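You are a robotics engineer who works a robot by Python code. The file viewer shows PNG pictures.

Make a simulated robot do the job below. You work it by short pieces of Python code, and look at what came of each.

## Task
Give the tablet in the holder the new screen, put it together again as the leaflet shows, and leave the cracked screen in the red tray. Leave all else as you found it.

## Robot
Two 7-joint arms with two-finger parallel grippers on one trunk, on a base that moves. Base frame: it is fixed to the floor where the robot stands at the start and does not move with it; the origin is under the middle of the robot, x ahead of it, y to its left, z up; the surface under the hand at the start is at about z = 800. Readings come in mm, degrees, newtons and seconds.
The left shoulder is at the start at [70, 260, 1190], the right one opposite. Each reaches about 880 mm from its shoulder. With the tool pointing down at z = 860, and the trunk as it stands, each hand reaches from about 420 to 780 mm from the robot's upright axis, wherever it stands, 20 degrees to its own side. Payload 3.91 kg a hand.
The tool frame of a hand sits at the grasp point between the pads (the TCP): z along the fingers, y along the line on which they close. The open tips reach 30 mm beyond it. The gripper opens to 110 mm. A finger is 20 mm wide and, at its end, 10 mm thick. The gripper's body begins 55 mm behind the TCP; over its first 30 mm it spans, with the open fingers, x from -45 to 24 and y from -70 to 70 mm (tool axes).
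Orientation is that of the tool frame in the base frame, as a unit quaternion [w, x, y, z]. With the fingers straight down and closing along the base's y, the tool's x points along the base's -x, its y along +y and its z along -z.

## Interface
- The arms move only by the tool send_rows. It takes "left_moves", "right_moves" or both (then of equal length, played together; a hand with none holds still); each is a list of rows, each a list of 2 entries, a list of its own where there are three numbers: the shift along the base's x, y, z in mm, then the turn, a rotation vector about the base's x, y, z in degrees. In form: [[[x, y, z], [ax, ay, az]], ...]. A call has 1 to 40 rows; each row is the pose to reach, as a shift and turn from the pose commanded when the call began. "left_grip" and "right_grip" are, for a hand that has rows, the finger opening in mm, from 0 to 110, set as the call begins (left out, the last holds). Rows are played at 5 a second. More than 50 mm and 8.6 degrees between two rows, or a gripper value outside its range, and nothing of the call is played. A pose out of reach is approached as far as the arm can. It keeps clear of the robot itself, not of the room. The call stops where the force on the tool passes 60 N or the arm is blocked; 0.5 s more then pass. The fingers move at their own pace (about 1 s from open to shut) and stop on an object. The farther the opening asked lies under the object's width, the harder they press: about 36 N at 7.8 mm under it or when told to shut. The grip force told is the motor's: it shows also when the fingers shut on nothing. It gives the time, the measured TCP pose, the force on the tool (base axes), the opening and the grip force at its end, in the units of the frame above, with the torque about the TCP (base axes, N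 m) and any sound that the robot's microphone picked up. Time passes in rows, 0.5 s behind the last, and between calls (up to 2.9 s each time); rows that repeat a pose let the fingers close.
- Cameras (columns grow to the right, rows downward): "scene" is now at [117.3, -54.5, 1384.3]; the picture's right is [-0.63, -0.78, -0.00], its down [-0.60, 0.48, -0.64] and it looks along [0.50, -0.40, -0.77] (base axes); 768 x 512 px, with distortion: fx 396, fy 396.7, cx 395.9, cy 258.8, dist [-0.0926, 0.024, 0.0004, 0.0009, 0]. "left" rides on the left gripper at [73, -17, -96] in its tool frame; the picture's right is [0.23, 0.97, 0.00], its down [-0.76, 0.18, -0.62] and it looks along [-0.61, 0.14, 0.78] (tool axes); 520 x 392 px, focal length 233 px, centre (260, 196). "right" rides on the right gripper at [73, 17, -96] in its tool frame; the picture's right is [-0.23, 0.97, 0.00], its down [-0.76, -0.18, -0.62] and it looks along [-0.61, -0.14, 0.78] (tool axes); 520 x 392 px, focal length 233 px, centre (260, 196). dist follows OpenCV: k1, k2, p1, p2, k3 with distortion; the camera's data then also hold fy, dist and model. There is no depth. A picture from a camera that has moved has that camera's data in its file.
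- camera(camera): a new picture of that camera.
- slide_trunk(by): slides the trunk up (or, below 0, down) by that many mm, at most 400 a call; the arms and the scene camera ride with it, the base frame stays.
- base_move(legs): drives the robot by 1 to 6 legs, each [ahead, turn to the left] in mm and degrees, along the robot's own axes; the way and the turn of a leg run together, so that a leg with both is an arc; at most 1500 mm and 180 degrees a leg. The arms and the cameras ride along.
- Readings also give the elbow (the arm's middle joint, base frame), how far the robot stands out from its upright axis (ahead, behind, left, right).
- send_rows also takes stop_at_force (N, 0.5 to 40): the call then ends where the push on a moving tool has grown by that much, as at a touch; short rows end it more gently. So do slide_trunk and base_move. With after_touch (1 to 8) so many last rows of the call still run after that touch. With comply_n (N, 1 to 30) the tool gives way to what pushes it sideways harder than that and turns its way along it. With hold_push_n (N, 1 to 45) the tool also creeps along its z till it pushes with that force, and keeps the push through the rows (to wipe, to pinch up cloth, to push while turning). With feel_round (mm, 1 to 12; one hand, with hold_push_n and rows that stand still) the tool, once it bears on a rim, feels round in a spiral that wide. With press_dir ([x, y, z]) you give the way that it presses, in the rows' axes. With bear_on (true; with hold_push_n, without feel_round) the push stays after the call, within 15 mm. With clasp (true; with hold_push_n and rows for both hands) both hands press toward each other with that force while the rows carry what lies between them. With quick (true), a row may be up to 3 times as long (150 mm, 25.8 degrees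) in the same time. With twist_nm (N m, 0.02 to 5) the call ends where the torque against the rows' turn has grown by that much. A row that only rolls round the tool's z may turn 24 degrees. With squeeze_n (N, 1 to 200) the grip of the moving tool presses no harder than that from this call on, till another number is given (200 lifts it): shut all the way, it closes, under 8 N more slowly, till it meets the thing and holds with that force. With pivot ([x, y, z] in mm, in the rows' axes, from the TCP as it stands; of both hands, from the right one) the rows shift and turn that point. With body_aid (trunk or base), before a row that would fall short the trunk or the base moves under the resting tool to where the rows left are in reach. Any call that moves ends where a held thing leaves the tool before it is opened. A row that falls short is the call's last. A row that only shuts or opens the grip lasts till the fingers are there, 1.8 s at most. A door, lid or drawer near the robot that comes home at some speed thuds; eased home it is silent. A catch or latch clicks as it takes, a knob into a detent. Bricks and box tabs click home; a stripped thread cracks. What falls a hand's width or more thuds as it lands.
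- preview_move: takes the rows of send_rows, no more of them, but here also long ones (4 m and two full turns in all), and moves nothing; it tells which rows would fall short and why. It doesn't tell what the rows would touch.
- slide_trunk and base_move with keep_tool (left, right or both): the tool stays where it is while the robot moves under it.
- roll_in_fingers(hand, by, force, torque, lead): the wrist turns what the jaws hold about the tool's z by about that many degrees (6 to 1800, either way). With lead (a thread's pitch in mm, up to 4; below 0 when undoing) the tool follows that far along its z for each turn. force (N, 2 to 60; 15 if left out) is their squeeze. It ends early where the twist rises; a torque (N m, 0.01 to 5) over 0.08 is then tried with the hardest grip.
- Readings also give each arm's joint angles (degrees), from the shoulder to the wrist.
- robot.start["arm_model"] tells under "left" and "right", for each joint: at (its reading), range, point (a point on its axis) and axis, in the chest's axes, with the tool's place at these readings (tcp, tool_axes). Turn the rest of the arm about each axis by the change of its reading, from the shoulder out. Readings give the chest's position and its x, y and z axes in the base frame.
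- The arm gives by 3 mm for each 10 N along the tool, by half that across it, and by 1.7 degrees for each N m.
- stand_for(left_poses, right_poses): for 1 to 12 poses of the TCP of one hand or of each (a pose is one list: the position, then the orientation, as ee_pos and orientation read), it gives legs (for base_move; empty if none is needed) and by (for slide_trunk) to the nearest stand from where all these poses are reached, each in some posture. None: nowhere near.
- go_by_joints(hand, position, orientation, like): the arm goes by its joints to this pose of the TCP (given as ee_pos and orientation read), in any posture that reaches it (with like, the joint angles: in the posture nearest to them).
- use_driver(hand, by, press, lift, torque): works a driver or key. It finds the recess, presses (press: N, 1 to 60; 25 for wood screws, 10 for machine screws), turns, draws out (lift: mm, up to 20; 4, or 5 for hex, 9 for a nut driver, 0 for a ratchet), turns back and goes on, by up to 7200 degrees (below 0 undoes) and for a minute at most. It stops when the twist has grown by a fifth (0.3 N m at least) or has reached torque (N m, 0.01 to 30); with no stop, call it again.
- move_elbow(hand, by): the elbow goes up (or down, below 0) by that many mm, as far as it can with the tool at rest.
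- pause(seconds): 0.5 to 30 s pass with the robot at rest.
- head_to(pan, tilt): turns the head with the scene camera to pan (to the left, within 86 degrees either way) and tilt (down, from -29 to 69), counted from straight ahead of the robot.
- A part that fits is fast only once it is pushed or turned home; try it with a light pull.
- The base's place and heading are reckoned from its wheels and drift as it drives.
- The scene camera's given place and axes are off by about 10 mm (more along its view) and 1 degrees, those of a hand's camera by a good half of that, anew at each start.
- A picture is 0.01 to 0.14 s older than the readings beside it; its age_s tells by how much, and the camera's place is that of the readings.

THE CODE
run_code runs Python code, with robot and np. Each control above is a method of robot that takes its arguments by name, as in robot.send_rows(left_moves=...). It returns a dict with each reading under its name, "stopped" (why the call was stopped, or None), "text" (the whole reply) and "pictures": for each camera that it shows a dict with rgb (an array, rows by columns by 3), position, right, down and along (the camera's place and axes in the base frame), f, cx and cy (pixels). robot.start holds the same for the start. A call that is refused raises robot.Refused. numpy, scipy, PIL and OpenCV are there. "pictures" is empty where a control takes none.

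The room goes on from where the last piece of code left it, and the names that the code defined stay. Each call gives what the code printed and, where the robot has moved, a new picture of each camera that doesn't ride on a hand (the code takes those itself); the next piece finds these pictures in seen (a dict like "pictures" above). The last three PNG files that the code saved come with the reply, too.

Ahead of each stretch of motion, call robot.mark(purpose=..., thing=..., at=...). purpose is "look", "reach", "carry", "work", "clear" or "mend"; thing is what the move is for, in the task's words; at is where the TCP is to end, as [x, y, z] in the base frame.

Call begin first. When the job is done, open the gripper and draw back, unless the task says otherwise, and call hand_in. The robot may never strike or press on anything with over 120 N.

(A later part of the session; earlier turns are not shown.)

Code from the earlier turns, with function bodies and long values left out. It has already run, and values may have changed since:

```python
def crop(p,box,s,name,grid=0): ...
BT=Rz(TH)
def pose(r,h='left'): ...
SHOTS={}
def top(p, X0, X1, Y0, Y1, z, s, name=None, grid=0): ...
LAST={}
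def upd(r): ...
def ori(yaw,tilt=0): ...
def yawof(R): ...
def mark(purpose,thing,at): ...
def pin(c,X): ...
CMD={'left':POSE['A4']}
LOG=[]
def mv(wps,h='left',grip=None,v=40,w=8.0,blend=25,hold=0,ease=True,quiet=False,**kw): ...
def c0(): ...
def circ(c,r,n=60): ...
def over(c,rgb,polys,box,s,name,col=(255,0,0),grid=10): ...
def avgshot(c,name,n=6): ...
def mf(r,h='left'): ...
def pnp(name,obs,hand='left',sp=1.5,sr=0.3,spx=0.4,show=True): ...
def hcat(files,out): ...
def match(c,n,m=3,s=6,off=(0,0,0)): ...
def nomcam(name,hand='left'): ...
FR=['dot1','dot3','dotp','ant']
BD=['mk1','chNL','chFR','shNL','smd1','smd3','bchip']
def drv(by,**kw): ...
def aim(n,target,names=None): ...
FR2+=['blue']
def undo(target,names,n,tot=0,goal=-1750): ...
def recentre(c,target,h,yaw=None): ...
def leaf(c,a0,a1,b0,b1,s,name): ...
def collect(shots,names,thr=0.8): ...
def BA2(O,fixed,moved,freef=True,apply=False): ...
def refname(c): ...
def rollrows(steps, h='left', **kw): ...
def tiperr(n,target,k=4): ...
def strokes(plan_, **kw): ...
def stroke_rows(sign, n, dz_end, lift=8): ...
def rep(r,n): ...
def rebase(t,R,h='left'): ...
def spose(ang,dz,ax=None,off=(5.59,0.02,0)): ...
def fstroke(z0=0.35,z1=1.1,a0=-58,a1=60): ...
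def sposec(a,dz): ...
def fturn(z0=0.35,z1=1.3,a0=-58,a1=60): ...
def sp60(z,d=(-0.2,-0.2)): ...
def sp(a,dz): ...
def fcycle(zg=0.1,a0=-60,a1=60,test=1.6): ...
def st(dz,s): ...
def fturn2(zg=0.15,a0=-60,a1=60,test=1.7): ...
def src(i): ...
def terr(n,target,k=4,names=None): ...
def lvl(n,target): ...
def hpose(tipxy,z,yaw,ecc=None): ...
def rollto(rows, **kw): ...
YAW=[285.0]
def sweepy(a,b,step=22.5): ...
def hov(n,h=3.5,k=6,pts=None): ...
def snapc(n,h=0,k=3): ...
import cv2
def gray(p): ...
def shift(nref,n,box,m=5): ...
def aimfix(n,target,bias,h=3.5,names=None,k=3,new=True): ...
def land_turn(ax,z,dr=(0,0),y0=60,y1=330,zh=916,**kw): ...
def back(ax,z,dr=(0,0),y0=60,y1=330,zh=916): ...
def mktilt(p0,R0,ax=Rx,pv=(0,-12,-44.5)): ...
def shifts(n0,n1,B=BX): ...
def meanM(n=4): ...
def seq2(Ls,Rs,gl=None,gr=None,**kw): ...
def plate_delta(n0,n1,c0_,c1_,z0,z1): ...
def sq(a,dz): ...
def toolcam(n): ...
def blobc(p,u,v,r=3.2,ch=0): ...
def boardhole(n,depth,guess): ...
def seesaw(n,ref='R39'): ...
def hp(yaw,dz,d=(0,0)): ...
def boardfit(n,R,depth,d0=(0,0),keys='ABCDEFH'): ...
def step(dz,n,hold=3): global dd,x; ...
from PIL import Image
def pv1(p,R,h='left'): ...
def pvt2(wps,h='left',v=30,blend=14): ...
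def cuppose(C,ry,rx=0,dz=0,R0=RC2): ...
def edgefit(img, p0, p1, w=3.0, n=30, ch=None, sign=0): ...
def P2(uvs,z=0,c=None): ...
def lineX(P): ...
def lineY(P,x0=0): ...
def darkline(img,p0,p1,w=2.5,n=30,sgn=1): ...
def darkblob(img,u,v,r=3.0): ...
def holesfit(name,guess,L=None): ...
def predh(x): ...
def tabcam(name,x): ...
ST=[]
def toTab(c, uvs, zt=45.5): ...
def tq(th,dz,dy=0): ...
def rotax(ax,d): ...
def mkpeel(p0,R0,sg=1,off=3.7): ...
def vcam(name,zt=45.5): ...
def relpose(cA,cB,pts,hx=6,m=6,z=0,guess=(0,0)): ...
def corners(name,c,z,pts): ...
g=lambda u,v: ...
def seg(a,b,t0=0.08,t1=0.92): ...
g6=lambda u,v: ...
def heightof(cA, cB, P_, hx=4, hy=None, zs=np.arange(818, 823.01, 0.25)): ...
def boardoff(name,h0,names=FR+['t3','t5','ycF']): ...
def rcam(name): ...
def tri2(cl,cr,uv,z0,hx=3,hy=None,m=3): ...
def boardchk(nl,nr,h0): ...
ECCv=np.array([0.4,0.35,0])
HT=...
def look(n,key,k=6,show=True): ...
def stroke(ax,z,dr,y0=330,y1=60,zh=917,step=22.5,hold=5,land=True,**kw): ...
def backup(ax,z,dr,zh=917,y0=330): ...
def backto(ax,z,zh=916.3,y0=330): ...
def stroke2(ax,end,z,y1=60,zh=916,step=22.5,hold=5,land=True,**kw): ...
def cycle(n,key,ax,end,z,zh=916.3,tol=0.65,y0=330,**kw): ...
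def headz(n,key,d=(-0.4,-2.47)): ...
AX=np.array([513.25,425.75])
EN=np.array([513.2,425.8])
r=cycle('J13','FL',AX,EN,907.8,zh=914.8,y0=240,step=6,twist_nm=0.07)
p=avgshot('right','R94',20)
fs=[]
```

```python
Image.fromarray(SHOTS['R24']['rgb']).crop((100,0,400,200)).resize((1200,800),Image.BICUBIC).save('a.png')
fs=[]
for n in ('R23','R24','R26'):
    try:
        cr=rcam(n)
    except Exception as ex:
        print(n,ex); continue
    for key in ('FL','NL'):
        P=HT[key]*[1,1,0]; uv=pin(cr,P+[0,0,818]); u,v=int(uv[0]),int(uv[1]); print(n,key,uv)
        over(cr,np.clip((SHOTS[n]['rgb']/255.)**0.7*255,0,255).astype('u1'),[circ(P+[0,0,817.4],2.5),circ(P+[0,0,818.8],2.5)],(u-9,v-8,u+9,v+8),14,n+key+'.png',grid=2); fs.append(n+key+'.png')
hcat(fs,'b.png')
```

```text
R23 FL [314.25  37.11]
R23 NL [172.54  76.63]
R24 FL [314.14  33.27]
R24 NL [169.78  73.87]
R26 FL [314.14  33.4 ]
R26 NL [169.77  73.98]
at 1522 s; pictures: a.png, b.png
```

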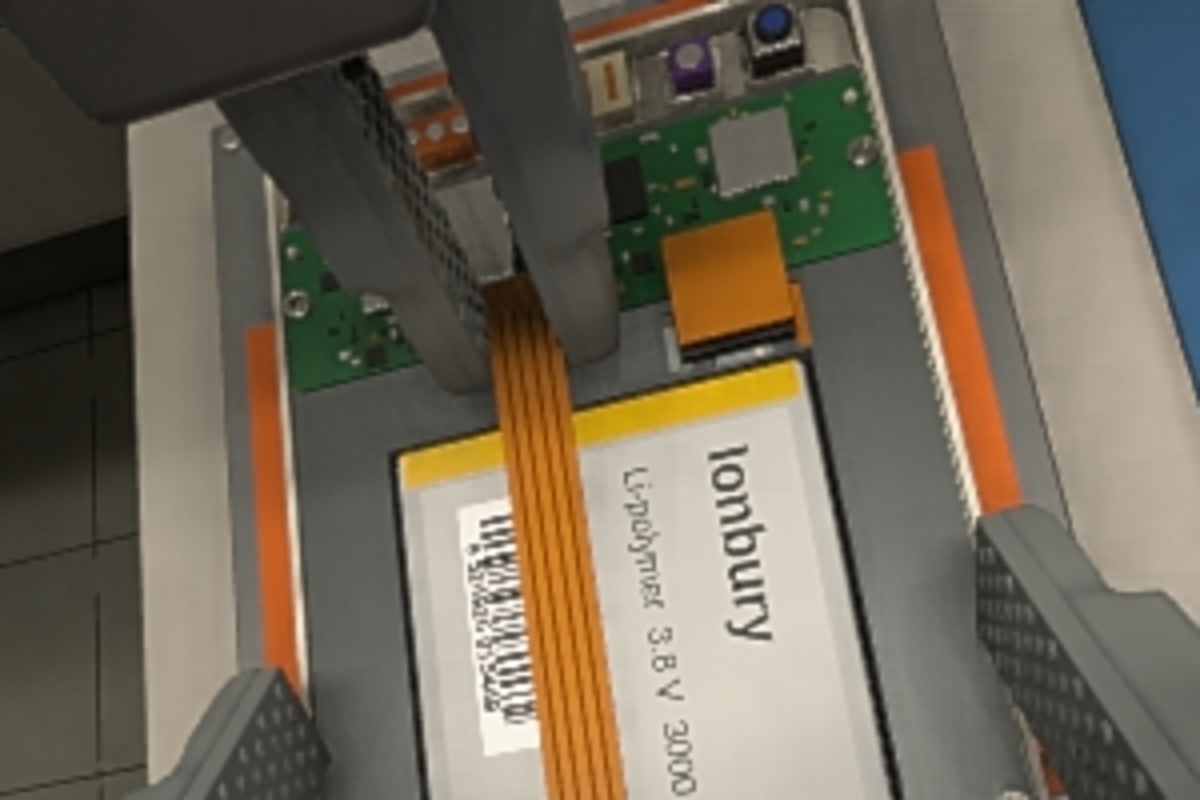

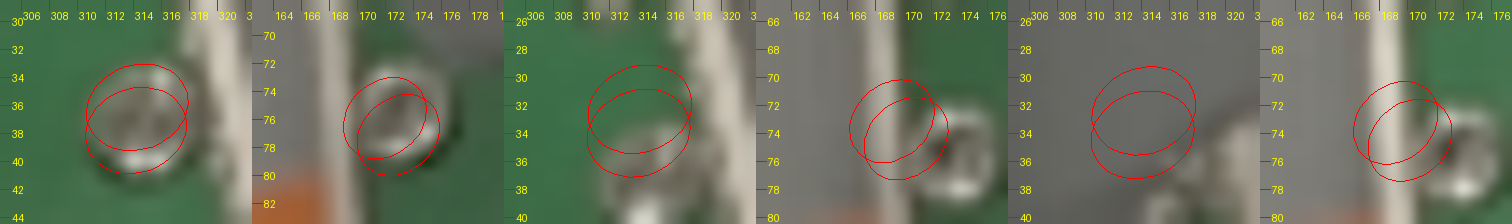

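```python
def auto2(name,names,hand='right',thr=0.6,m0=7,sp=5,sr=0.8,show=True):
    c=nomcam(name,hand)
    for it,m in enumerate((m0,3,1.5)):
        obs={}
        for n in names:
            b=match(c,n,m)
            if b and b[1]>thr: obs[n]=pin(c,b[0])
        c=pnp(name,obs,hand,sp=sp,sr=sr,spx=0.3,show=(show and it==2))
    return c
fs=[]
cs={}
for n in ('R23','R24','R89','R94'):
    cs[n]=auto2(n,FR+FR2+BD+['qconn','qrimF'])
    o=top(cs[n],498,522,412,432,817.4,16)
    o=np.clip((o/255.)**0.7*255,0,255).astype('u1').copy()
    cv2.circle(o,(int((432-425.65)*16),int((522-513.4)*16)),40,(255,0,0),1)
    Image.fromarray(o).save(n+'.png'); fs.append(n+'.png')
hcat(fs,'a.png')
```

```text
R23 true-cmd [-7.58 -0.52  1.12  0.18 -3.6  -2.41] res px {'dot1': [-0.8, 0.1], 'dot3': [-0.5, 0.3], 'chNL': [0.7, 1.0], 'chFR': [0.3, -0.7], 'smd1': [0.8, -0.2], 'qrimF': [-0.5, -0.2]}
R24 true-cmd [-0.25  0.85  5.57 -0.61 -0.03  0.17] res px {'dot1': [-0.9, 0.4], 'dot3': [-0.2, -0.5], 'dotp': [0.3, 0.3], 'mk1': [0.4, -0.7], 'chNL': [0.4, 0.4], 'chFR': [-0.1, -0.6], 'shNL': [-0.1, 0.6], 'smd1': [0.2, -0.1], 'qrimF': [-0.1, -0.0]}
R89 true-cmd [ 2.25  1.06 -1.21 -0.32  0.06  0.09] res px {'spF': [-0.3, -0.0], 'spN': [0.0, 0.1], 'red': [-0.0, 0.5], 'blue': [0.0, -0.2], 'mk1': [0.0, -0.1], 'shNL': [-0.2, 0.1], 'smd1': [-0.0, 0.3], 'qconn': [0.2, -0.3], 'qrimF': [0.1, -0.4]}
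R94 true-cmd [ 2.18  1.18 -0.94 -0.34  0.02  0.39] res px {'spF': [-0.2, -0.0], 'spN': [0.0, 0.2], 'red': [-0.0, 0.6], 'blue': [0.1, -0.4], 'mk1': [0.0, -0.1], 'shNL': [0.0, 0.1], 'smd1': [0.1, 0.3], 'qconn': [-0.3, -0.3], 'qrimF': [0.3, -0.2]}
at 1522 s; pictures: a.png
```

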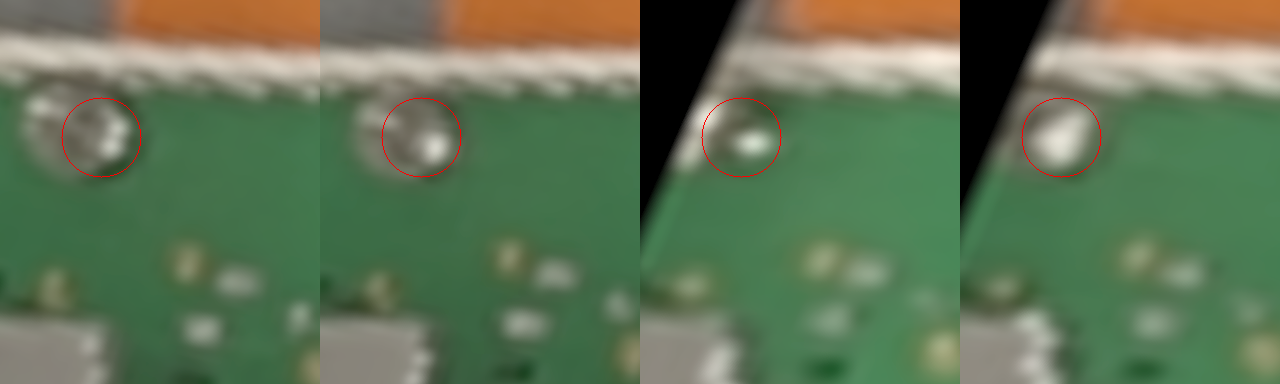

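```python
AX=np.array([513.15,425.6]); EN=np.array([513.1,425.8])
r=cycle('J14','FL',AX,EN,907.3,zh=914.5,y0=240,step=6,twist_nm=0.055)
p=avgshot('right','R95',20); print(p['rgb'][0:8,294:304].mean(2).round()); print(r['text'][:300])
```

```text
J14h camTCP-cmd [-0.05 -2.1  -1.08] [-0.02 -0.    0.07]
   J14h yaw 240 tip-head [ 1.25 -1.1   0.94] cmd tip [513.15 425.6  914.5 ]
J14h camTCP-cmd [ 0.71 -1.43 -0.89] [-0.08  0.04 -0.08]
   J14h yaw 240 tip-head [0.62 0.29 0.39] cmd tip [512.4  426.26 914.1 ]
(cmd reset) stopped in row 19 (left hand): the torque grew by the amount asked; the commanded pose is now the measured one
end yaw 149.5 F [-1.45 -0.12  0.  ] None M [-0.05  0.08  0.  ] stop stopped in row 19 (left hand): the torque grew by the amount asked; the commanded pose is now the measured one heard None
J14 camTCP-cmd [-0.08  0.09 -2.01] [-0.09  0.1   0.15]
   J14 yaw 150 tip-head [ 0.55 -0.59 -4.03] cmd tip [512.78 424.49 911.2 ]
[[ 58.  58.  65.  89. 126. 144. 179. 122.  52.  65.]
 [ 58.  59.  60.  44.  82. 126.  87.  49.  44.  70.]
 [ 60.  61.  63.  54.  42.  53.  33.  44.  60.  82.]
 [ 61.  61.  63.  64.  63.  66.  67.  66.  63.  75.]
 [ 63.  64.  63.  63.  64.  66.  66.  64.  62.  59.]
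 [ 65.  64.  64.  64.  64.  65.  66.  64.  63.  60.]
 [ 64.  65.  65.  65.  64.  65.  66.  64.  64.  62.]
 [ 65.  65.  65.  65.  65.  66.  65.  65.  64.  63.]]
clock: 1530.4
left_ee_pos: [517.2, -419.4, 911.2]
left_orientation: [0.001, -0.579, 0.815, 0.0]
left_ft_force: [-0.4, 1.4, 0.0]
left_ft_torque: [0.07, 0.07, 0.0]
left_grip_width: 13.0
left_gripper_force: 36.3
left_joint angles: [87.8, 43.4, -113.7, 105.1, -65.9, -7.9, -57.7]
left_elbow: [678.2, -282
at 1530 s; pictures: scene, a.png
```

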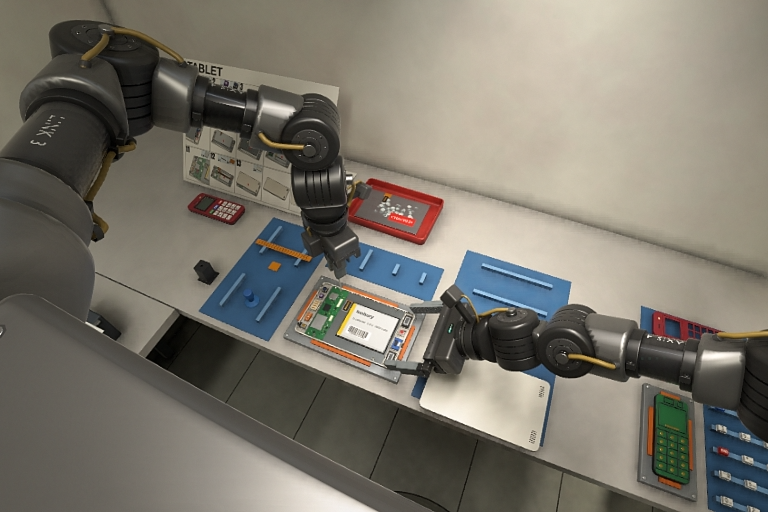

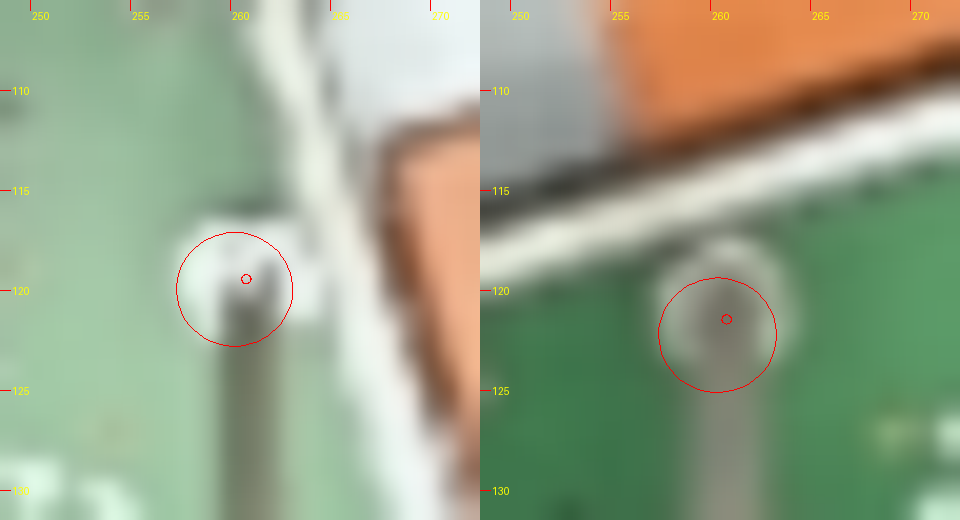

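```python
shifts('R94','R95',{'bat':(200,40,300,80),'far':(295,0+6,320,40),'near':(120,10,170,50),'holderF':(310,60,350,120)})
print(pose(LAST,'right')[0],CMD['right'][0])
def tq(n=3):
    a=[];f=[]
    for _ in range(n):
        r=upd(robot.pause(seconds=0.5)); a.append(BT.T@np.array(r['left_ft_torque'])); f.append(mf(r))
    return np.mean(f,0),np.mean(a,0),r
a0=(CMD['left'][0]+CMD['left'][1]@ECCv)[:2]; print(a0,YAW)
y=YAW[0]; A=np.array([512.8,425.6])
r=rollto([(A,909.5,y),(A,908,y),(A,907.3,y),(A,907.3,y),(A,907.3,y)]); print(mf(r),BT.T@np.array(r['left_ft_torque']))
for k in range(3):
    y-=4; r=rollto([(A,907.3,y+2),(A,907.3,y),(A,907.3,y),(A,907.3,y)]); M=BT.T@np.array(r['left_ft_torque']); print('yaw',y,'meas',yawof(pose(r,'left')[1]),mf(r),M,r.get('heard'))
    if M[2]>0.09: break
```

```text
bat            [-0.3 -2. ] 0.98
  far            [ 0.  -2.7] 0.99
  near           [-1.   0.5] 1.0
  holderF        [ 1.  -0.7] 0.97
[457.14 250.48 851.3 ] [456.5 250.2 853. ]
[512.78 424.49] [np.float64(149.4822691577368)]
[-0.8  -0.53  9.36] [-0.08  0.04  0.03]
yaw 145.4822691577368 meas 145.28564458677758 [-1.19 -0.75 12.15] [-0.02  0.04  0.05] None
yaw 141.4822691577368 meas 141.37498173374212 [-1.36 -0.23 11.95] [-0.03  0.12  0.07] None
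yaw 137.4822691577368 meas 137.62145610870093 [-2.25 -0.85 11.89] [-0.11  0.15  0.06] None
at 1534 s; pictures: scene
```

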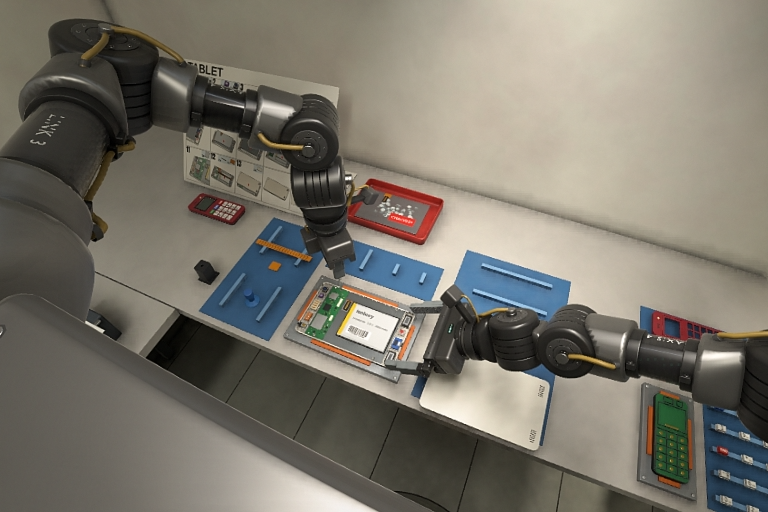

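```python
p=avgshot('right','R96',12)
B={'bat':(200,40,300,80),'far':(295,6,304,40),'near':(182,20,215,50),'holderF':(312,6,335,60),'holderN':(140,20,170,70),'mat':(345,10,400,70),'rightend':(230,110,320,150)}
for n in ('R95','R96'): print(n); shifts('R94',n,B)
crop(SHOTS['R94'],(120,0,400,200),4,'a.png',20); crop(p,(120,0,400,200),4,'b.png',20)
print(ST)
```

```text
R95
  bat            [-0.3 -2. ] 0.98
  far            [-1.8 -2. ] 0.96
  near           [-1. -2.] 0.95
  holderF        [ 0.  -3.3] 0.98
  holderN        [-1.  0.] 1.0
  mat            [ 1.  -1.7] 1.0
  rightend       [ 0.2 -1.5] 0.99
R96
  bat            [ 0.8 -2.2] 0.99
  far            [-0.2 -2. ] 0.97
  near           [ 0.2 -2. ] 0.95
  holderF        [ 1. -3.] 0.98
  holderN        [0.  0.2] 0.99
  mat            [ 1.  -2.8] 1.0
  rightend       [ 1.3 -2. ] 0.99
['sNL', 'sFL', 'sNR', 'sFR']
at 1534 s; pictures: a.png, b.png
```

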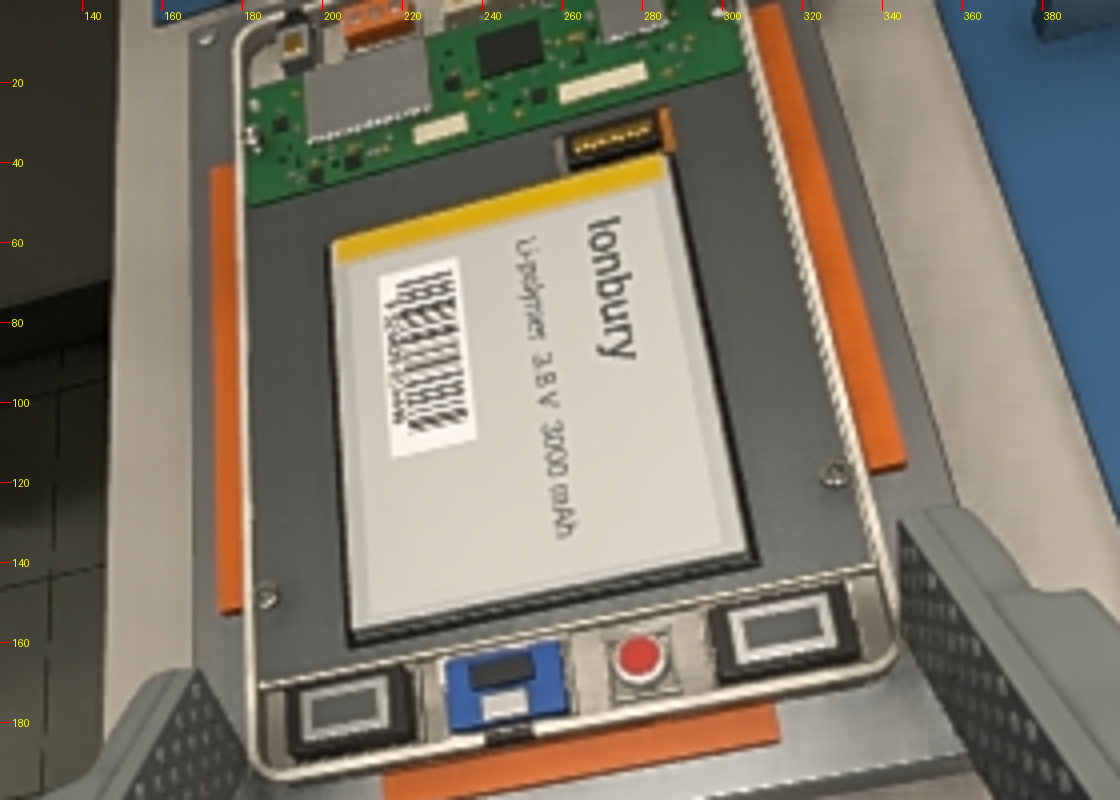

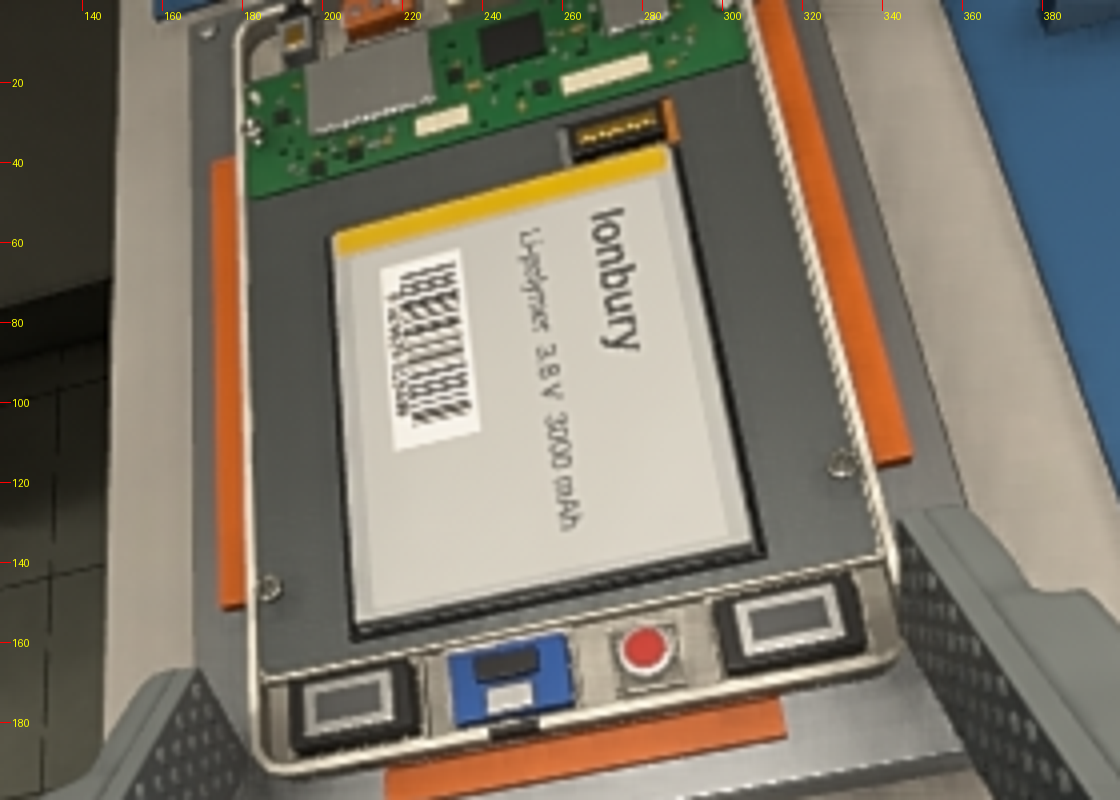

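```python
CMD['right']=(pose(LAST,'right')[0],CMD['right'][1])
def snug(A,z,n=6,da=8,lim=0.11):
    y=YAW[0]; out=[]
    for k in range(n):
        y-=da; r=rollto([(A,z,y+da/2),(A,z,y),(A,z,y),(A,z,y)]); M=BT.T@np.array(r['left_ft_torque']); out.append(M[2])
        print('yaw %.0f'%y,'meas %.1f'%yawof(pose(r,'left')[1]),'z %.1f'%pose(r,'left')[0][2],mf(r),M,r.get('heard'))
        if M[2]>=lim or r.get('heard') or r['stopped'] or (k>1 and M[2]<max(out)-0.05): break
    return r
A=np.array([512.6,425.6]); r=snug(A,907.3,n=5,da=8)
```

```text
yaw 129 meas 129.5 z 911.1 [-1.04 -0.32 11.48] [-0.06  0.01  0.08] None
yaw 121 meas 121.5 z 910.8 [-0.55 -0.74 11.49] [-0.11  0.03  0.06] None
yaw 113 meas 113.5 z 910.8 [-1.9  -0.89  9.37] [-0.07  0.17  0.05] None
yaw 105 meas 105.4 z 911.8 [-1.36 -0.77  9.69] [-0.12  0.23  0.05] None
yaw 97 meas 97.7 z 911.8 [-2.06 -0.64  8.84] [-0.11  0.16  0.11] None
at 1539 s; pictures: scene
```

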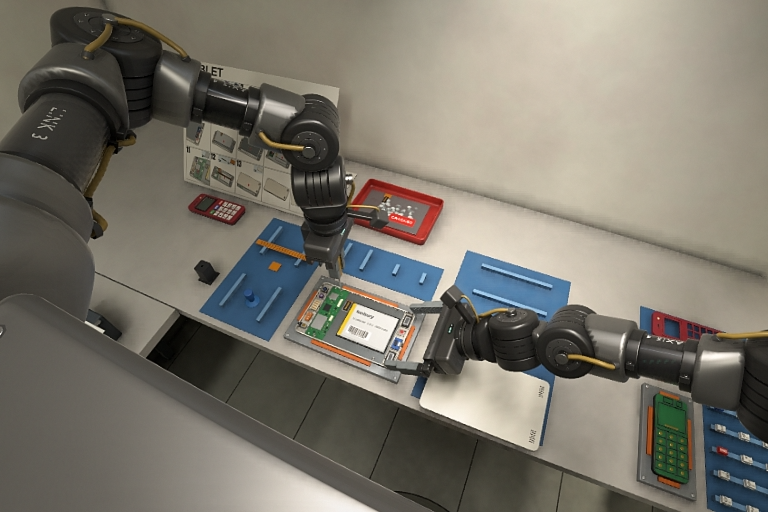

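```python
def tq(n=6):
    a=[]
    for _ in range(n):
        r=upd(robot.pause(seconds=0.5)); a.append((BT.T@np.array(r['left_ft_torque']))[2])
    print('Mz',np.round(a,2),'mean %.3f'%np.mean(a),'F',mf(r),'clock',r['clock'],r.get('heard')); return np.mean(a)
tq(6)
c,e=look('J15','FL',show=False); hcat(['J15.png'],'a.png')
```

```text
Mz [0.05 0.08 0.08 0.03 0.1  0.04] mean 0.063 F [-2.15 -0.61  9.05] clock 1541.8 None
J15 camTCP-cmd [ 2.54 -1.26  1.28] [-0.29  0.28  0.16]
   J15 yaw 98 tip-head [ 0.71 -1.27 -3.26] cmd tip [512.6 425.6 907.3]
at 1542 s; pictures: scene, a.png
```

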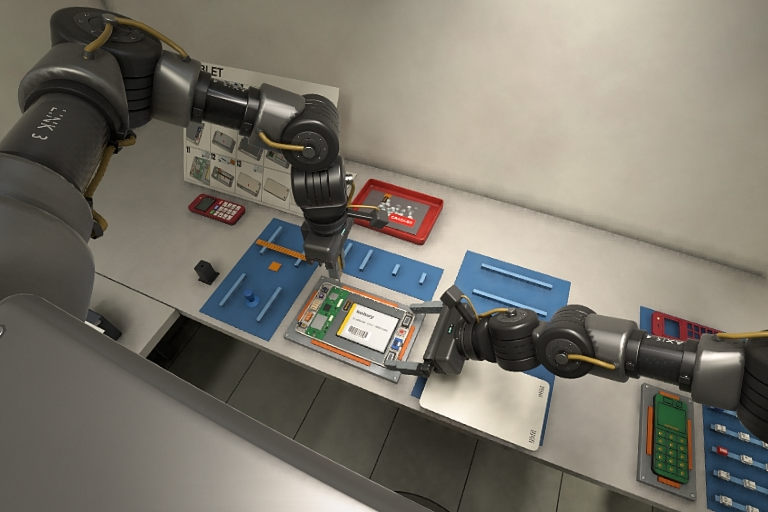

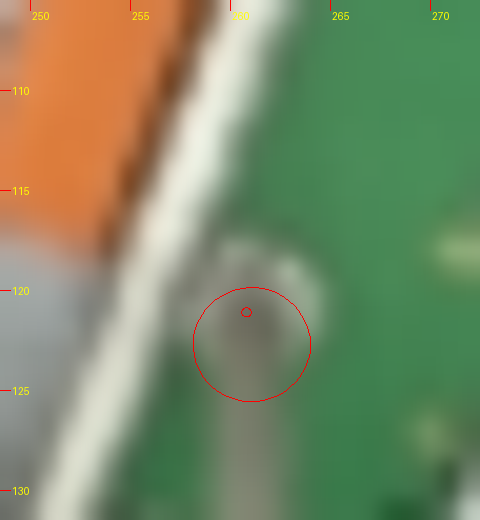

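```python
def step(A,z,da,n=4):
    y=YAW[0]; r=rollto([(A,z,yy) for yy in sweepy(y,y-da,5)]+[(A,z,y-da)]*2); m0=(BT.T@np.array(r['left_ft_torque']))[2]
    print('yaw %.0f'%YAW[0],'first %.2f'%m0,r.get('heard'),r['stopped'],'w',r['left_grip_width'],end=' | '); m=tq(n); return (m*n+m0)/(n+1),r
A=np.array([512.4,425.6])
m,r=step(A,906.9,22); print(m)
if m<0.11 and not r.get('heard'):
    m,r=step(A,906.9,22); print(m)
```

```text
yaw 75 first 0.10 None None w 13.0 | Mz [-0.01 -0.02  0.01  0.01] mean -0.002 F [-1.48 -0.94 12.96] clock 1545.2 None
0.018000000000000002
yaw 53 first 0.01 None None w 13.0 | Mz [ 0.03 -0.01 -0.01  0.02] mean 0.007 F [-2.56 -0.62 12.  ] clock 1548.8 None
0.008
at 1549 s; pictures: scene
```

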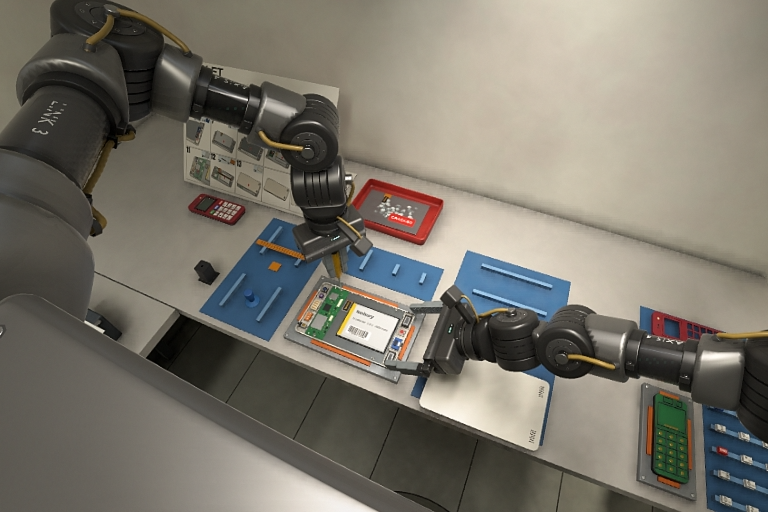

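```python
print(LAST['left_ee_pos'], LAST['text'][-300:])
c,e=look('J16','FL',k=10,show=True)
for n in ('J12','J13'): print(n); shifts(n,'J16',{'drv':(254,138,270,152)})
fs=[]
for n in ('J6','J13','J16'):
    crop(SHOTS[n],(245,100,280,150),13,n+'.png',5); fs.append(n+'.png')
hcat(fs,'a.png')
p=avgshot('right','R97',20); crop(SHOTS['R96'],(285,0,315,12),20,'t1.png',5); crop(p,(285,0,315,12),20,'t2.png',5); hcat(['t1.png','t2.png'],'b.png')
```

```text
[518.2, -420.7, 912.2] 6, -437.0, 1113.3]
trunk travel left (down, up): [-810.0, 130.0]
robot x, y, heading: [128.4, -1.0, -81.1]
stands out: [539.0, 284.0, 573.0, 355.0]
chest position: [126.8, 1.1, 1300.9]
chest axes: [[0.1543, -0.988, 0.0011], [0.988, 0.1543, 0.0006], [-0.0008, 0.001, 1.0]]
head pan, tilt: [25.1, 52.0]
J16 camTCP-cmd [ 2.17 -0.02  2.25] [-0.35  0.25  0.16]
J16 true-cmd [ 0.71 -0.57  3.96  0.02  0.02  0.16] res px {'dot1': [0.3, -0.3], 'dot3': [0.2, -0.1], 'dotp': [0.2, 0.3], 'ant': [0.1, -0.2], 'mk1': [-0.2, 0.3], 'chNL': [-0.5, -0.2], 'chFR': [0.0, 0.2], 'shNL': [0.0, 0.1], 'smd1': [-0.2, -0.0]}
   J16 yaw 54 tip-head [ 0.17 -0.95 -3.24] cmd tip [512.4 425.6 906.9]
J12
  drv            [ 1.8 -0.5] 0.77
J13
  drv            [ 1.8 -0.5] 0.77
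at 1549 s; pictures: a.png, b.png
```

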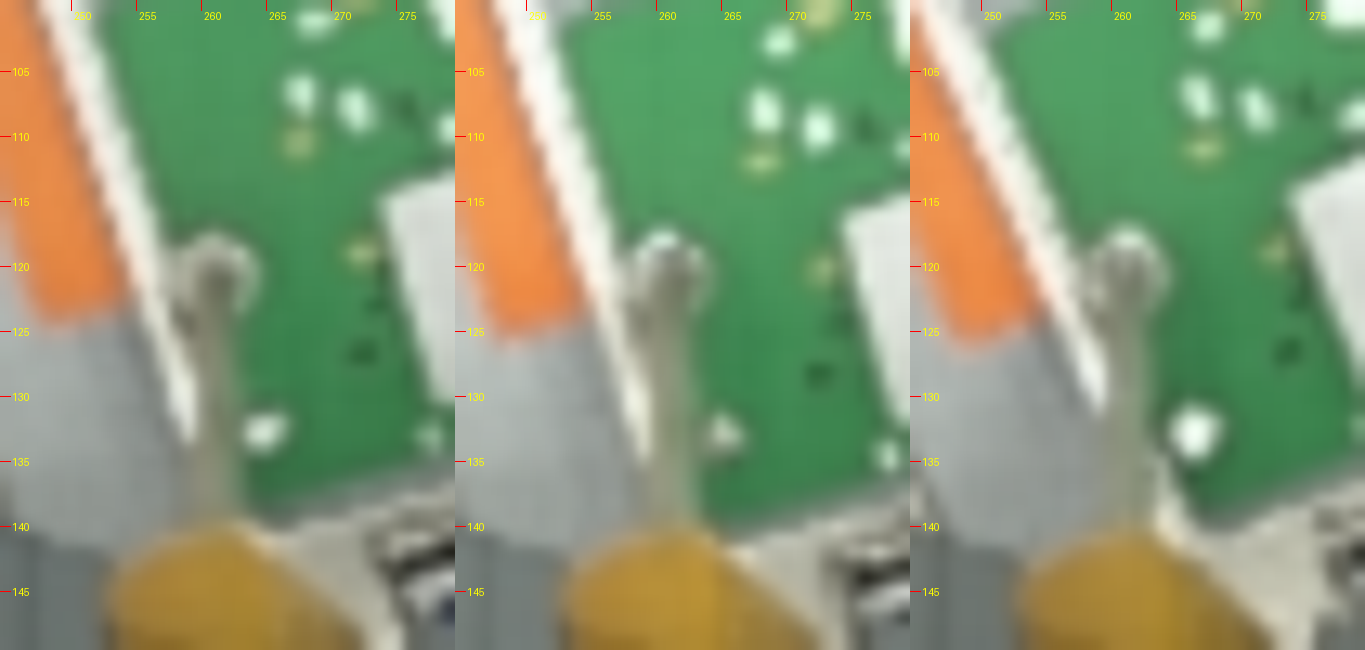

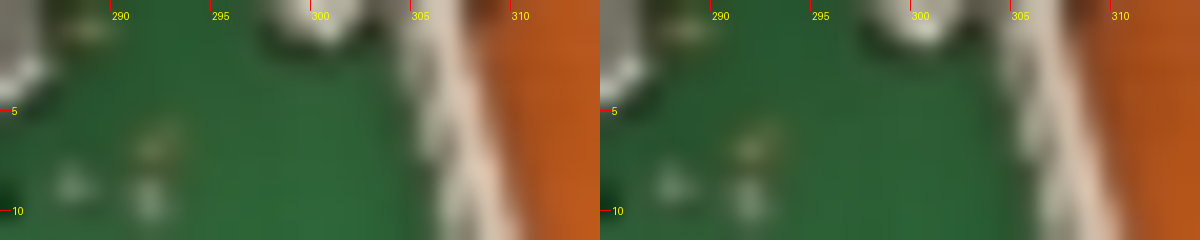

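```python
print({k:v for k,v in LAST.items() if k in ('heard','sound','stopped','turned')}); print(LAST.keys()); print(r.keys())
for cm,l in LOG:
    if l.get('heard'): print(l['clock'],l['heard'])
print(LAST['text'])
```

```text
{'stopped': None, 'heard': 'pop', 'turned': -161.0}
dict_keys(['left_ee_pos', 'left_orientation', 'left_grip_width', 'right_ee_pos', 'right_orientation', 'right_grip_width', 'stopped', 'text', 'clock', 'left_ft_force', 'left_ft_torque', 'left_gripper_force', 'left_joint angles', 'left_elbow', 'right_ft_force', 'right_ft_torque', 'right_gripper_force', 'right_joint angles', 'right_elbow', "left joints allow a turn about the tool's z of", 'trunk travel left (down, up)', 'robot x, y, heading', 'stands out', 'chest position', 'chest axes', 'head pan, tilt', 'left_mean force', 'right_mean force', "right joints allow a turn about the tool's z of", 'heard', 'turned', 'stopped in row 6 (left hand)', 'stopped in row 5 (left hand)', 'stopped in row 19 (left hand)'])
dict_keys(['stopped', 'text', 'clock', 'left_ee_pos', 'left_orientation', 'left_ft_force', 'left_mean force', 'left_ft_torque', 'left_grip_width', 'left_gripper_force', 'left_joint angles', 'left_elbow', 'right_ee_pos', 'right_orientation', 'right_ft_force', 'right_mean force', 'right_ft_torque', 'right_grip_width', 'right_gripper_force', 'right_joint angles', 'right_elbow', "left joints allow a turn about the tool's z of", 'trunk travel left (down, up)', 'robot x, y, heading', 'stands out', 'chest position', 'chest axes', 'head pan, tilt', 'pictures'])
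100.5 pop
132.4 pop
clock: 1548.8
left_ee_pos: [518.2, -420.7, 912.2]
left_orientation: [-0.003, 0.218, 0.976, 0.0]
left_ft_force: [-1.6, 2.1, 13.6]
left_mean force: [-1.11, 2.39, 12.0]
left_ft_torque: [0.19, 0.1, 0.02]
left_grip_width: 13.0
left_gripper_force: 36.1
left_joint angles: [92.4, 41.7, -122.2, 105.1, -59.6, -5.6, -152.7]
left_elbow: [675.0, -289.5, 1297.6]
right_ee_pos: [335.8, -399.2, 851.7]
right_orientation: [-0.043, 0.878, 0.085, 0.469]
right_ft_force: [0.2, -0.2, 0.1]
right_mean force: [-0.19, 0.04, 0.11]
right_ft_torque: [-0.02, 0.02, 0.01]
right_grip_width: 109.8
right_gripper_force: 0.0
right_joint angles: [62.1, 7.5, -111.7, 83.4, -9.0, -0.6, -119.9]
right_elbow: [-87.6, -437.0, 1113.3]
trunk travel left (down, up): [-810.0, 130.0]
robot x, y, heading: [128.4, -1.0, -81.1]
stands out: [539.0, 284.0, 573.0, 355.0]
chest position: [126.8, 1.1, 1300.9]
chest axes: [[0.1543, -0.988, 0.0011], [0.988, 0.1543, 0.0006], [-0.0008, 0.001, 1.0]]
head pan, tilt: [25.1, 52.0]
at 1549 s; pictures: none, as the robot has not moved
```

```python
ax=np.array([512.7,425.7])
r=backto(ax,906.9,zh=914.6,y0=172); c,e=look('J17h','FL',show=False); hcat(['J17h.png'],'a.png')
p=avgshot('right','R98',20); print(p['rgb'][0:6,295:305].mean(2).round()); print(SHOTS['R97']['rgb'][0:6,295:305].mean(2).round()); print(SHOTS['R96']['rgb'][0:6,295:305].mean(2).round())
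```

```text
J17h camTCP-cmd [ 2.26  0.76 -3.58] [-0.06 -0.15 -0.28]
   J17h yaw 172 tip-head [ 0.14 -0.18 -2.26] cmd tip [512.7 425.7 914.6]
[[ 57.  58.  75. 127. 151. 211. 120.  53.  61. 126.]
 [ 59.  59.  41.  59.  67.  87.  56.  50.  73. 147.]
 [ 60.  62.  55.  42.  36.  41.  54.  55.  77. 149.]
 [ 61.  62.  62.  62.  63.  62.  60.  56.  70. 126.]
 [ 61.  62.  61.  62.  63.  63.  60.  57.  56.  72.]
 [ 62.  63.  63.  62.  63.  63.  60.  60.  58.  66.]]
[[ 56.  56.  61.  80. 130. 169. 157. 144.  83.  91.]
 [ 57.  57.  57.  45.  90. 157. 187.  94.  41.  73.]
 [ 58.  58.  59.  45.  46.  67.  82.  52.  51.  67.]
 [ 58.  59.  60.  60.  58.  56.  59.  59.  58.  71.]
 [ 60.  60.  60.  61.  62.  64.  63.  62.  58.  63.]
 [ 61.  60.  60.  62.  63.  63.  63.  62.  60.  56.]]
[[ 58.  58.  62.  82. 132. 187. 172. 157.  83.  95.]
 [ 58.  59.  59.  50.  93. 128. 174.  93.  41.  78.]
 [ 59.  60.  62.  48.  46.  51.  74.  51.  53.  71.]
 [ 61.  61.  63.  63.  60.  59.  58.  63.  62.  74.]
 [ 62.  62.  62.  63.  65.  66.  65.  64.  61.  67.]
 [ 63.  63.  63.  64.  65.  66.  66.  65.  62.  59.]]
at 1551 s; pictures: scene, a.png
```

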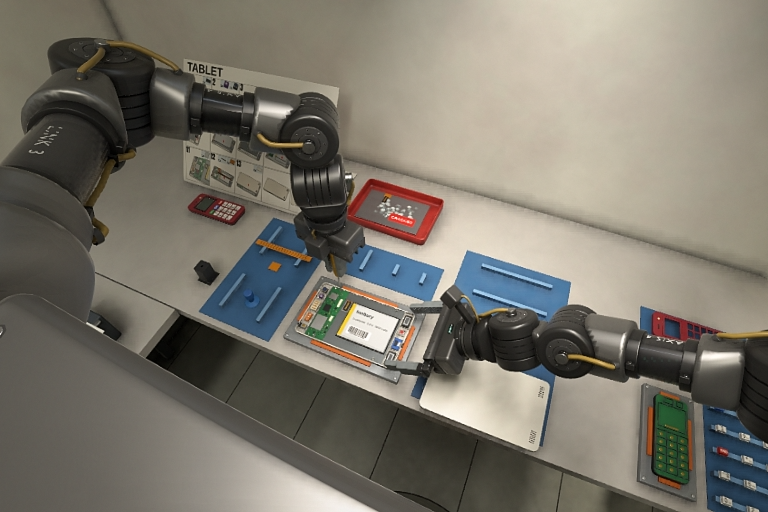

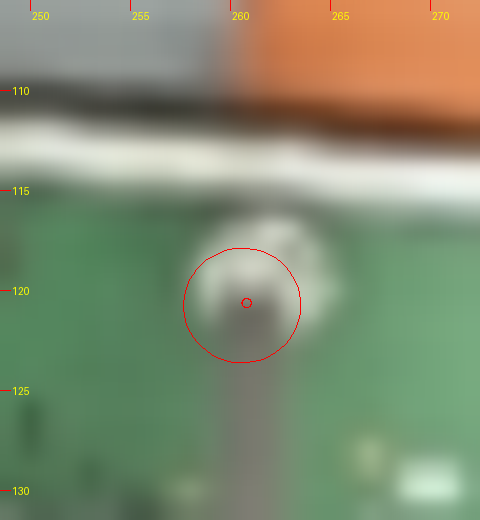

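```python
print(mf(r),pose(r,'left')[0])
A=np.array([512.65,425.25]); y=172
r=rollto([(A,914.5,y),(A,912,y),(A,909.5,y)]+[(A,907.6,y)]*4); print(mf(r),BT.T@np.array(r['left_ft_torque']),pose(r,'left')[0])
c,e=look('J18','FL',show=False)
ms=[]
for k in range(5):
    y-=7; r=rollto([(A,907.6,y+3.5),(A,907.6,y),(A,907.6,y)]); m0=(BT.T@np.array(r['left_ft_torque']))[2]; r2=upd(robot.pause(seconds=0.5)); m1=(BT.T@np.array(r2['left_ft_torque']))[2]
    print('yaw',y,'Mz %.2f %.2f'%(m0,m1),mf(r2),'z',pose(r2,'left')[0][2],r.get('heard'),r2.get('heard'))
    if (m0+m1)/2>0.055: break
c,e=look('J19','FL',show=False); hcat(['J18.png','J19.png'],'a.png')
```

```text
None [513.4  425.35 913.8 ]
[-0.77  0.22 10.51] [ 0.08  0.1  -0.02] [512.97 425.74 911.4 ]
J18 camTCP-cmd [ 0.86 -0.45  1.26] [-0.13 -0.2  -0.27]
   J18 yaw 172 tip-head [ 0.68 -0.49 -4.18] cmd tip [512.65 425.25 907.6 ]
yaw 165 Mz -0.03 0.01 [-0.31 -0.62  9.81] z 911.5 None None
yaw 158 Mz -0.01 0.01 [-0.58 -0.33  8.89] z 911.3 None None
yaw 151 Mz 0.00 0.01 [-0.8  -0.27  8.76] z 911.7 None None
yaw 144 Mz -0.04 0.01 [-0.62 -0.4   8.74] z 911.7 None None
yaw 137 Mz 0.01 0.00 [-0.53  0.93  9.88] z 911.7 None None
J19 camTCP-cmd [1.08 0.45 1.81] [ 0.07 -0.3  -0.11]
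   J19 yaw 137 tip-head [ 0.36 -0.53 -4.6 ] cmd tip [512.65 425.25 907.6 ]
at 1559 s; pictures: scene, a.png
```

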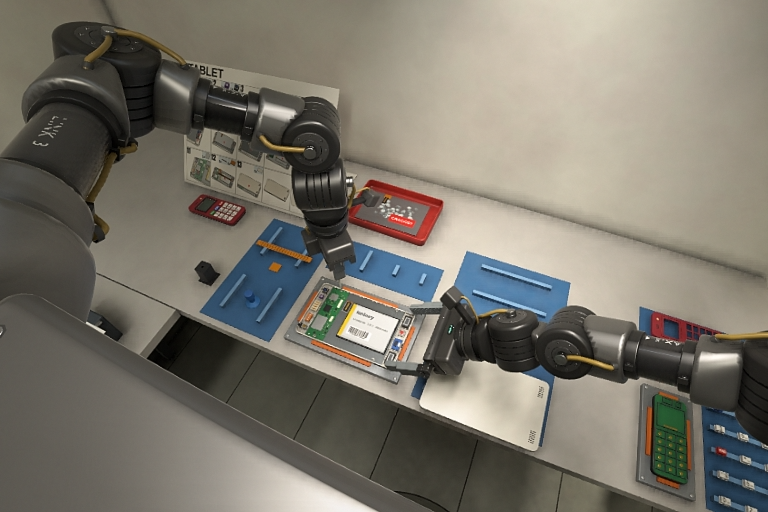

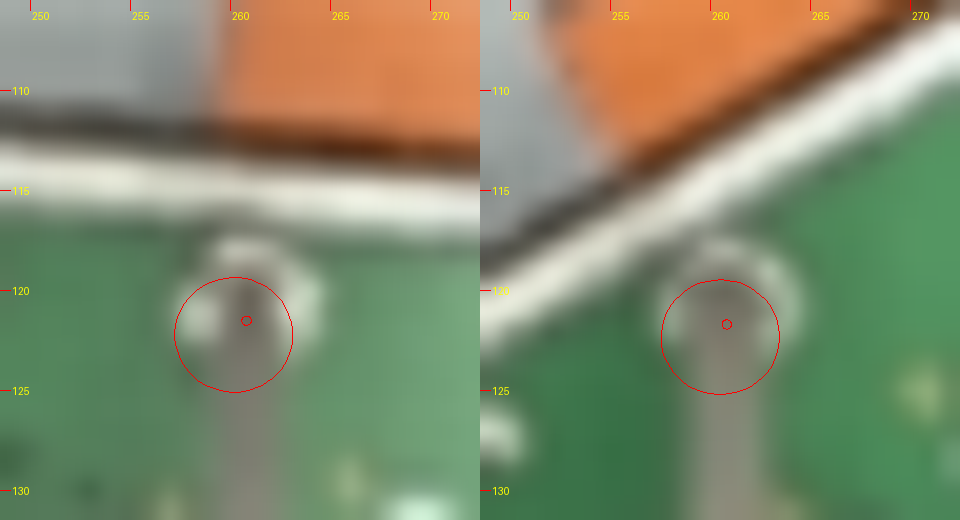

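```python
def feel(A,z,n,da=10,lim=0.05):
    y=YAW[0]
    for k in range(n):
        y-=da; r=rollto([(A,z,y+da/2),(A,z,y),(A,z,y)]); m0=(BT.T@np.array(r['left_ft_torque']))[2]; r2=upd(robot.pause(seconds=0.5)); m1=(BT.T@np.array(r2['left_ft_torque']))[2]
        print('yaw',y,'Mz %.2f %.2f'%(m0,m1),mf(r2),'z',pose(r2,'left')[0][2],r.get('heard'),r2.get('heard'))
        if (m0+m1)/2>lim or r.get('heard') or r2.get('heard'): break
    return r2
r=feel(A,907.6,9)
c,e=look('J20','FL',show=False); hcat(['J20.png'],'a.png')
```

```text
yaw 127 Mz 0.01 -0.01 [-1.24 -0.44 11.9 ] z 911.7 None None
yaw 117 Mz -0.03 0.01 [-0.45  0.39  9.14] z 911.7 None None
yaw 107 Mz 0.01 -0.02 [-1.38  0.39  9.06] z 910.8 None None
yaw 97 Mz 0.01 0.00 [-0.52  0.97  9.64] z 910.4 None None
yaw 87 Mz 0.07 0.05 [-1.62  0.17  9.84] z 910.4 None None
J20 camTCP-cmd [ 1.86 -0.67  2.77] [ 0.1   0.16 -0.08]
   J20 yaw 87 tip-head [ 0.46 -0.94 -3.75] cmd tip [512.65 425.25 907.6 ]
at 1566 s; pictures: scene, a.png
```

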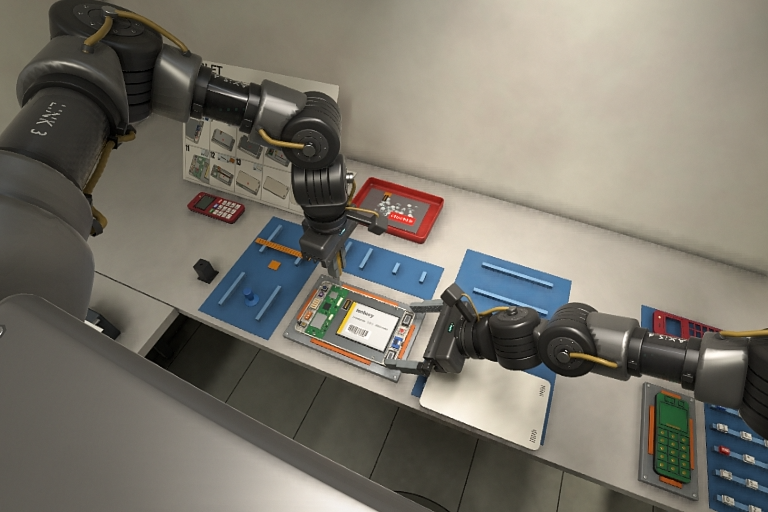

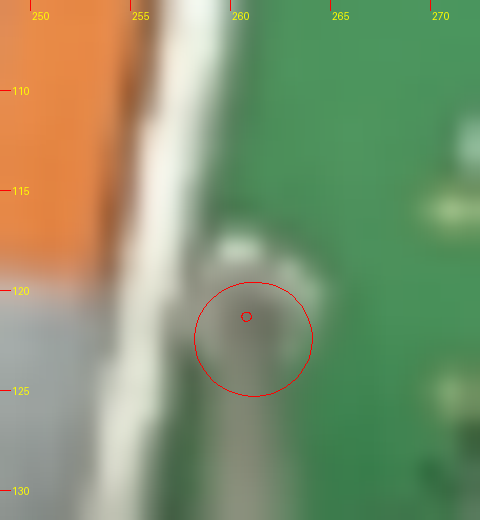

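```python
AXN=np.array([403.2,426.7])
mark('work','screw',(AXN[0],AXN[1],910))
y=YAW[0]
r=rollto([(A,911.5,y),(A,917,y)])
W=[(hpose((506,425.5),924,y+12)[0],ori(y+12)),(hpose((470,426),927,170)[0],ori(170)),(hpose((430,426.5),926,255)[0],ori(255)),hpose(AXN+[1,0],920,325),hpose(AXN,917.5,330)]
print(pvt2(W))
r=mv(W,v=40,w=8.4,blend=6,hold=2); YAW[0]=330.
c,e=look('K0','NL'); hcat(['K0.png'],'a.png')
```

```text
31 every row is in reach
t=1573.1 left T=[403.71 426.05 915.4 ] yaw=329.7 z=[-0.005, 0.002, -1.0] F=[ 0.04  0.2  -0.7 ] M=[0.02, -0.0, 0.01] w=13.0 gf=36.2 q=[82.8, 50.4, -110.2, 128.3, -72.3, -19.3, 137.9] stop=None
   left joints allow a turn about the tool's z of: [310.0, -30.0]
   meas-cmd [ 0.34 -0.14 -2.1 ] [ 0.11  0.3  -0.26]
K0 camTCP-cmd [ 1.06  0.27 -2.07] [ 0.13  0.18 -0.24]
K0 true-cmd [ 2.07 -0.03 -1.91  0.12  0.15  0.04] res px {'dot1': [-0.1, -0.0], 'dot3': [0.1, -0.1], 'dotp': [0.2, -0.2], 'ant': [-0.0, 0.1], 'spN': [-0.2, 0.2], 'blue': [0.2, -0.6], 'mk1': [-0.1, 0.2], 'shNL': [0.0, 0.2]}
   K0 yaw 330 tip-head [0.79 0.51 1.49] cmd tip [403.2 426.7 917.5]
at 1573 s; pictures: scene, a.png
```

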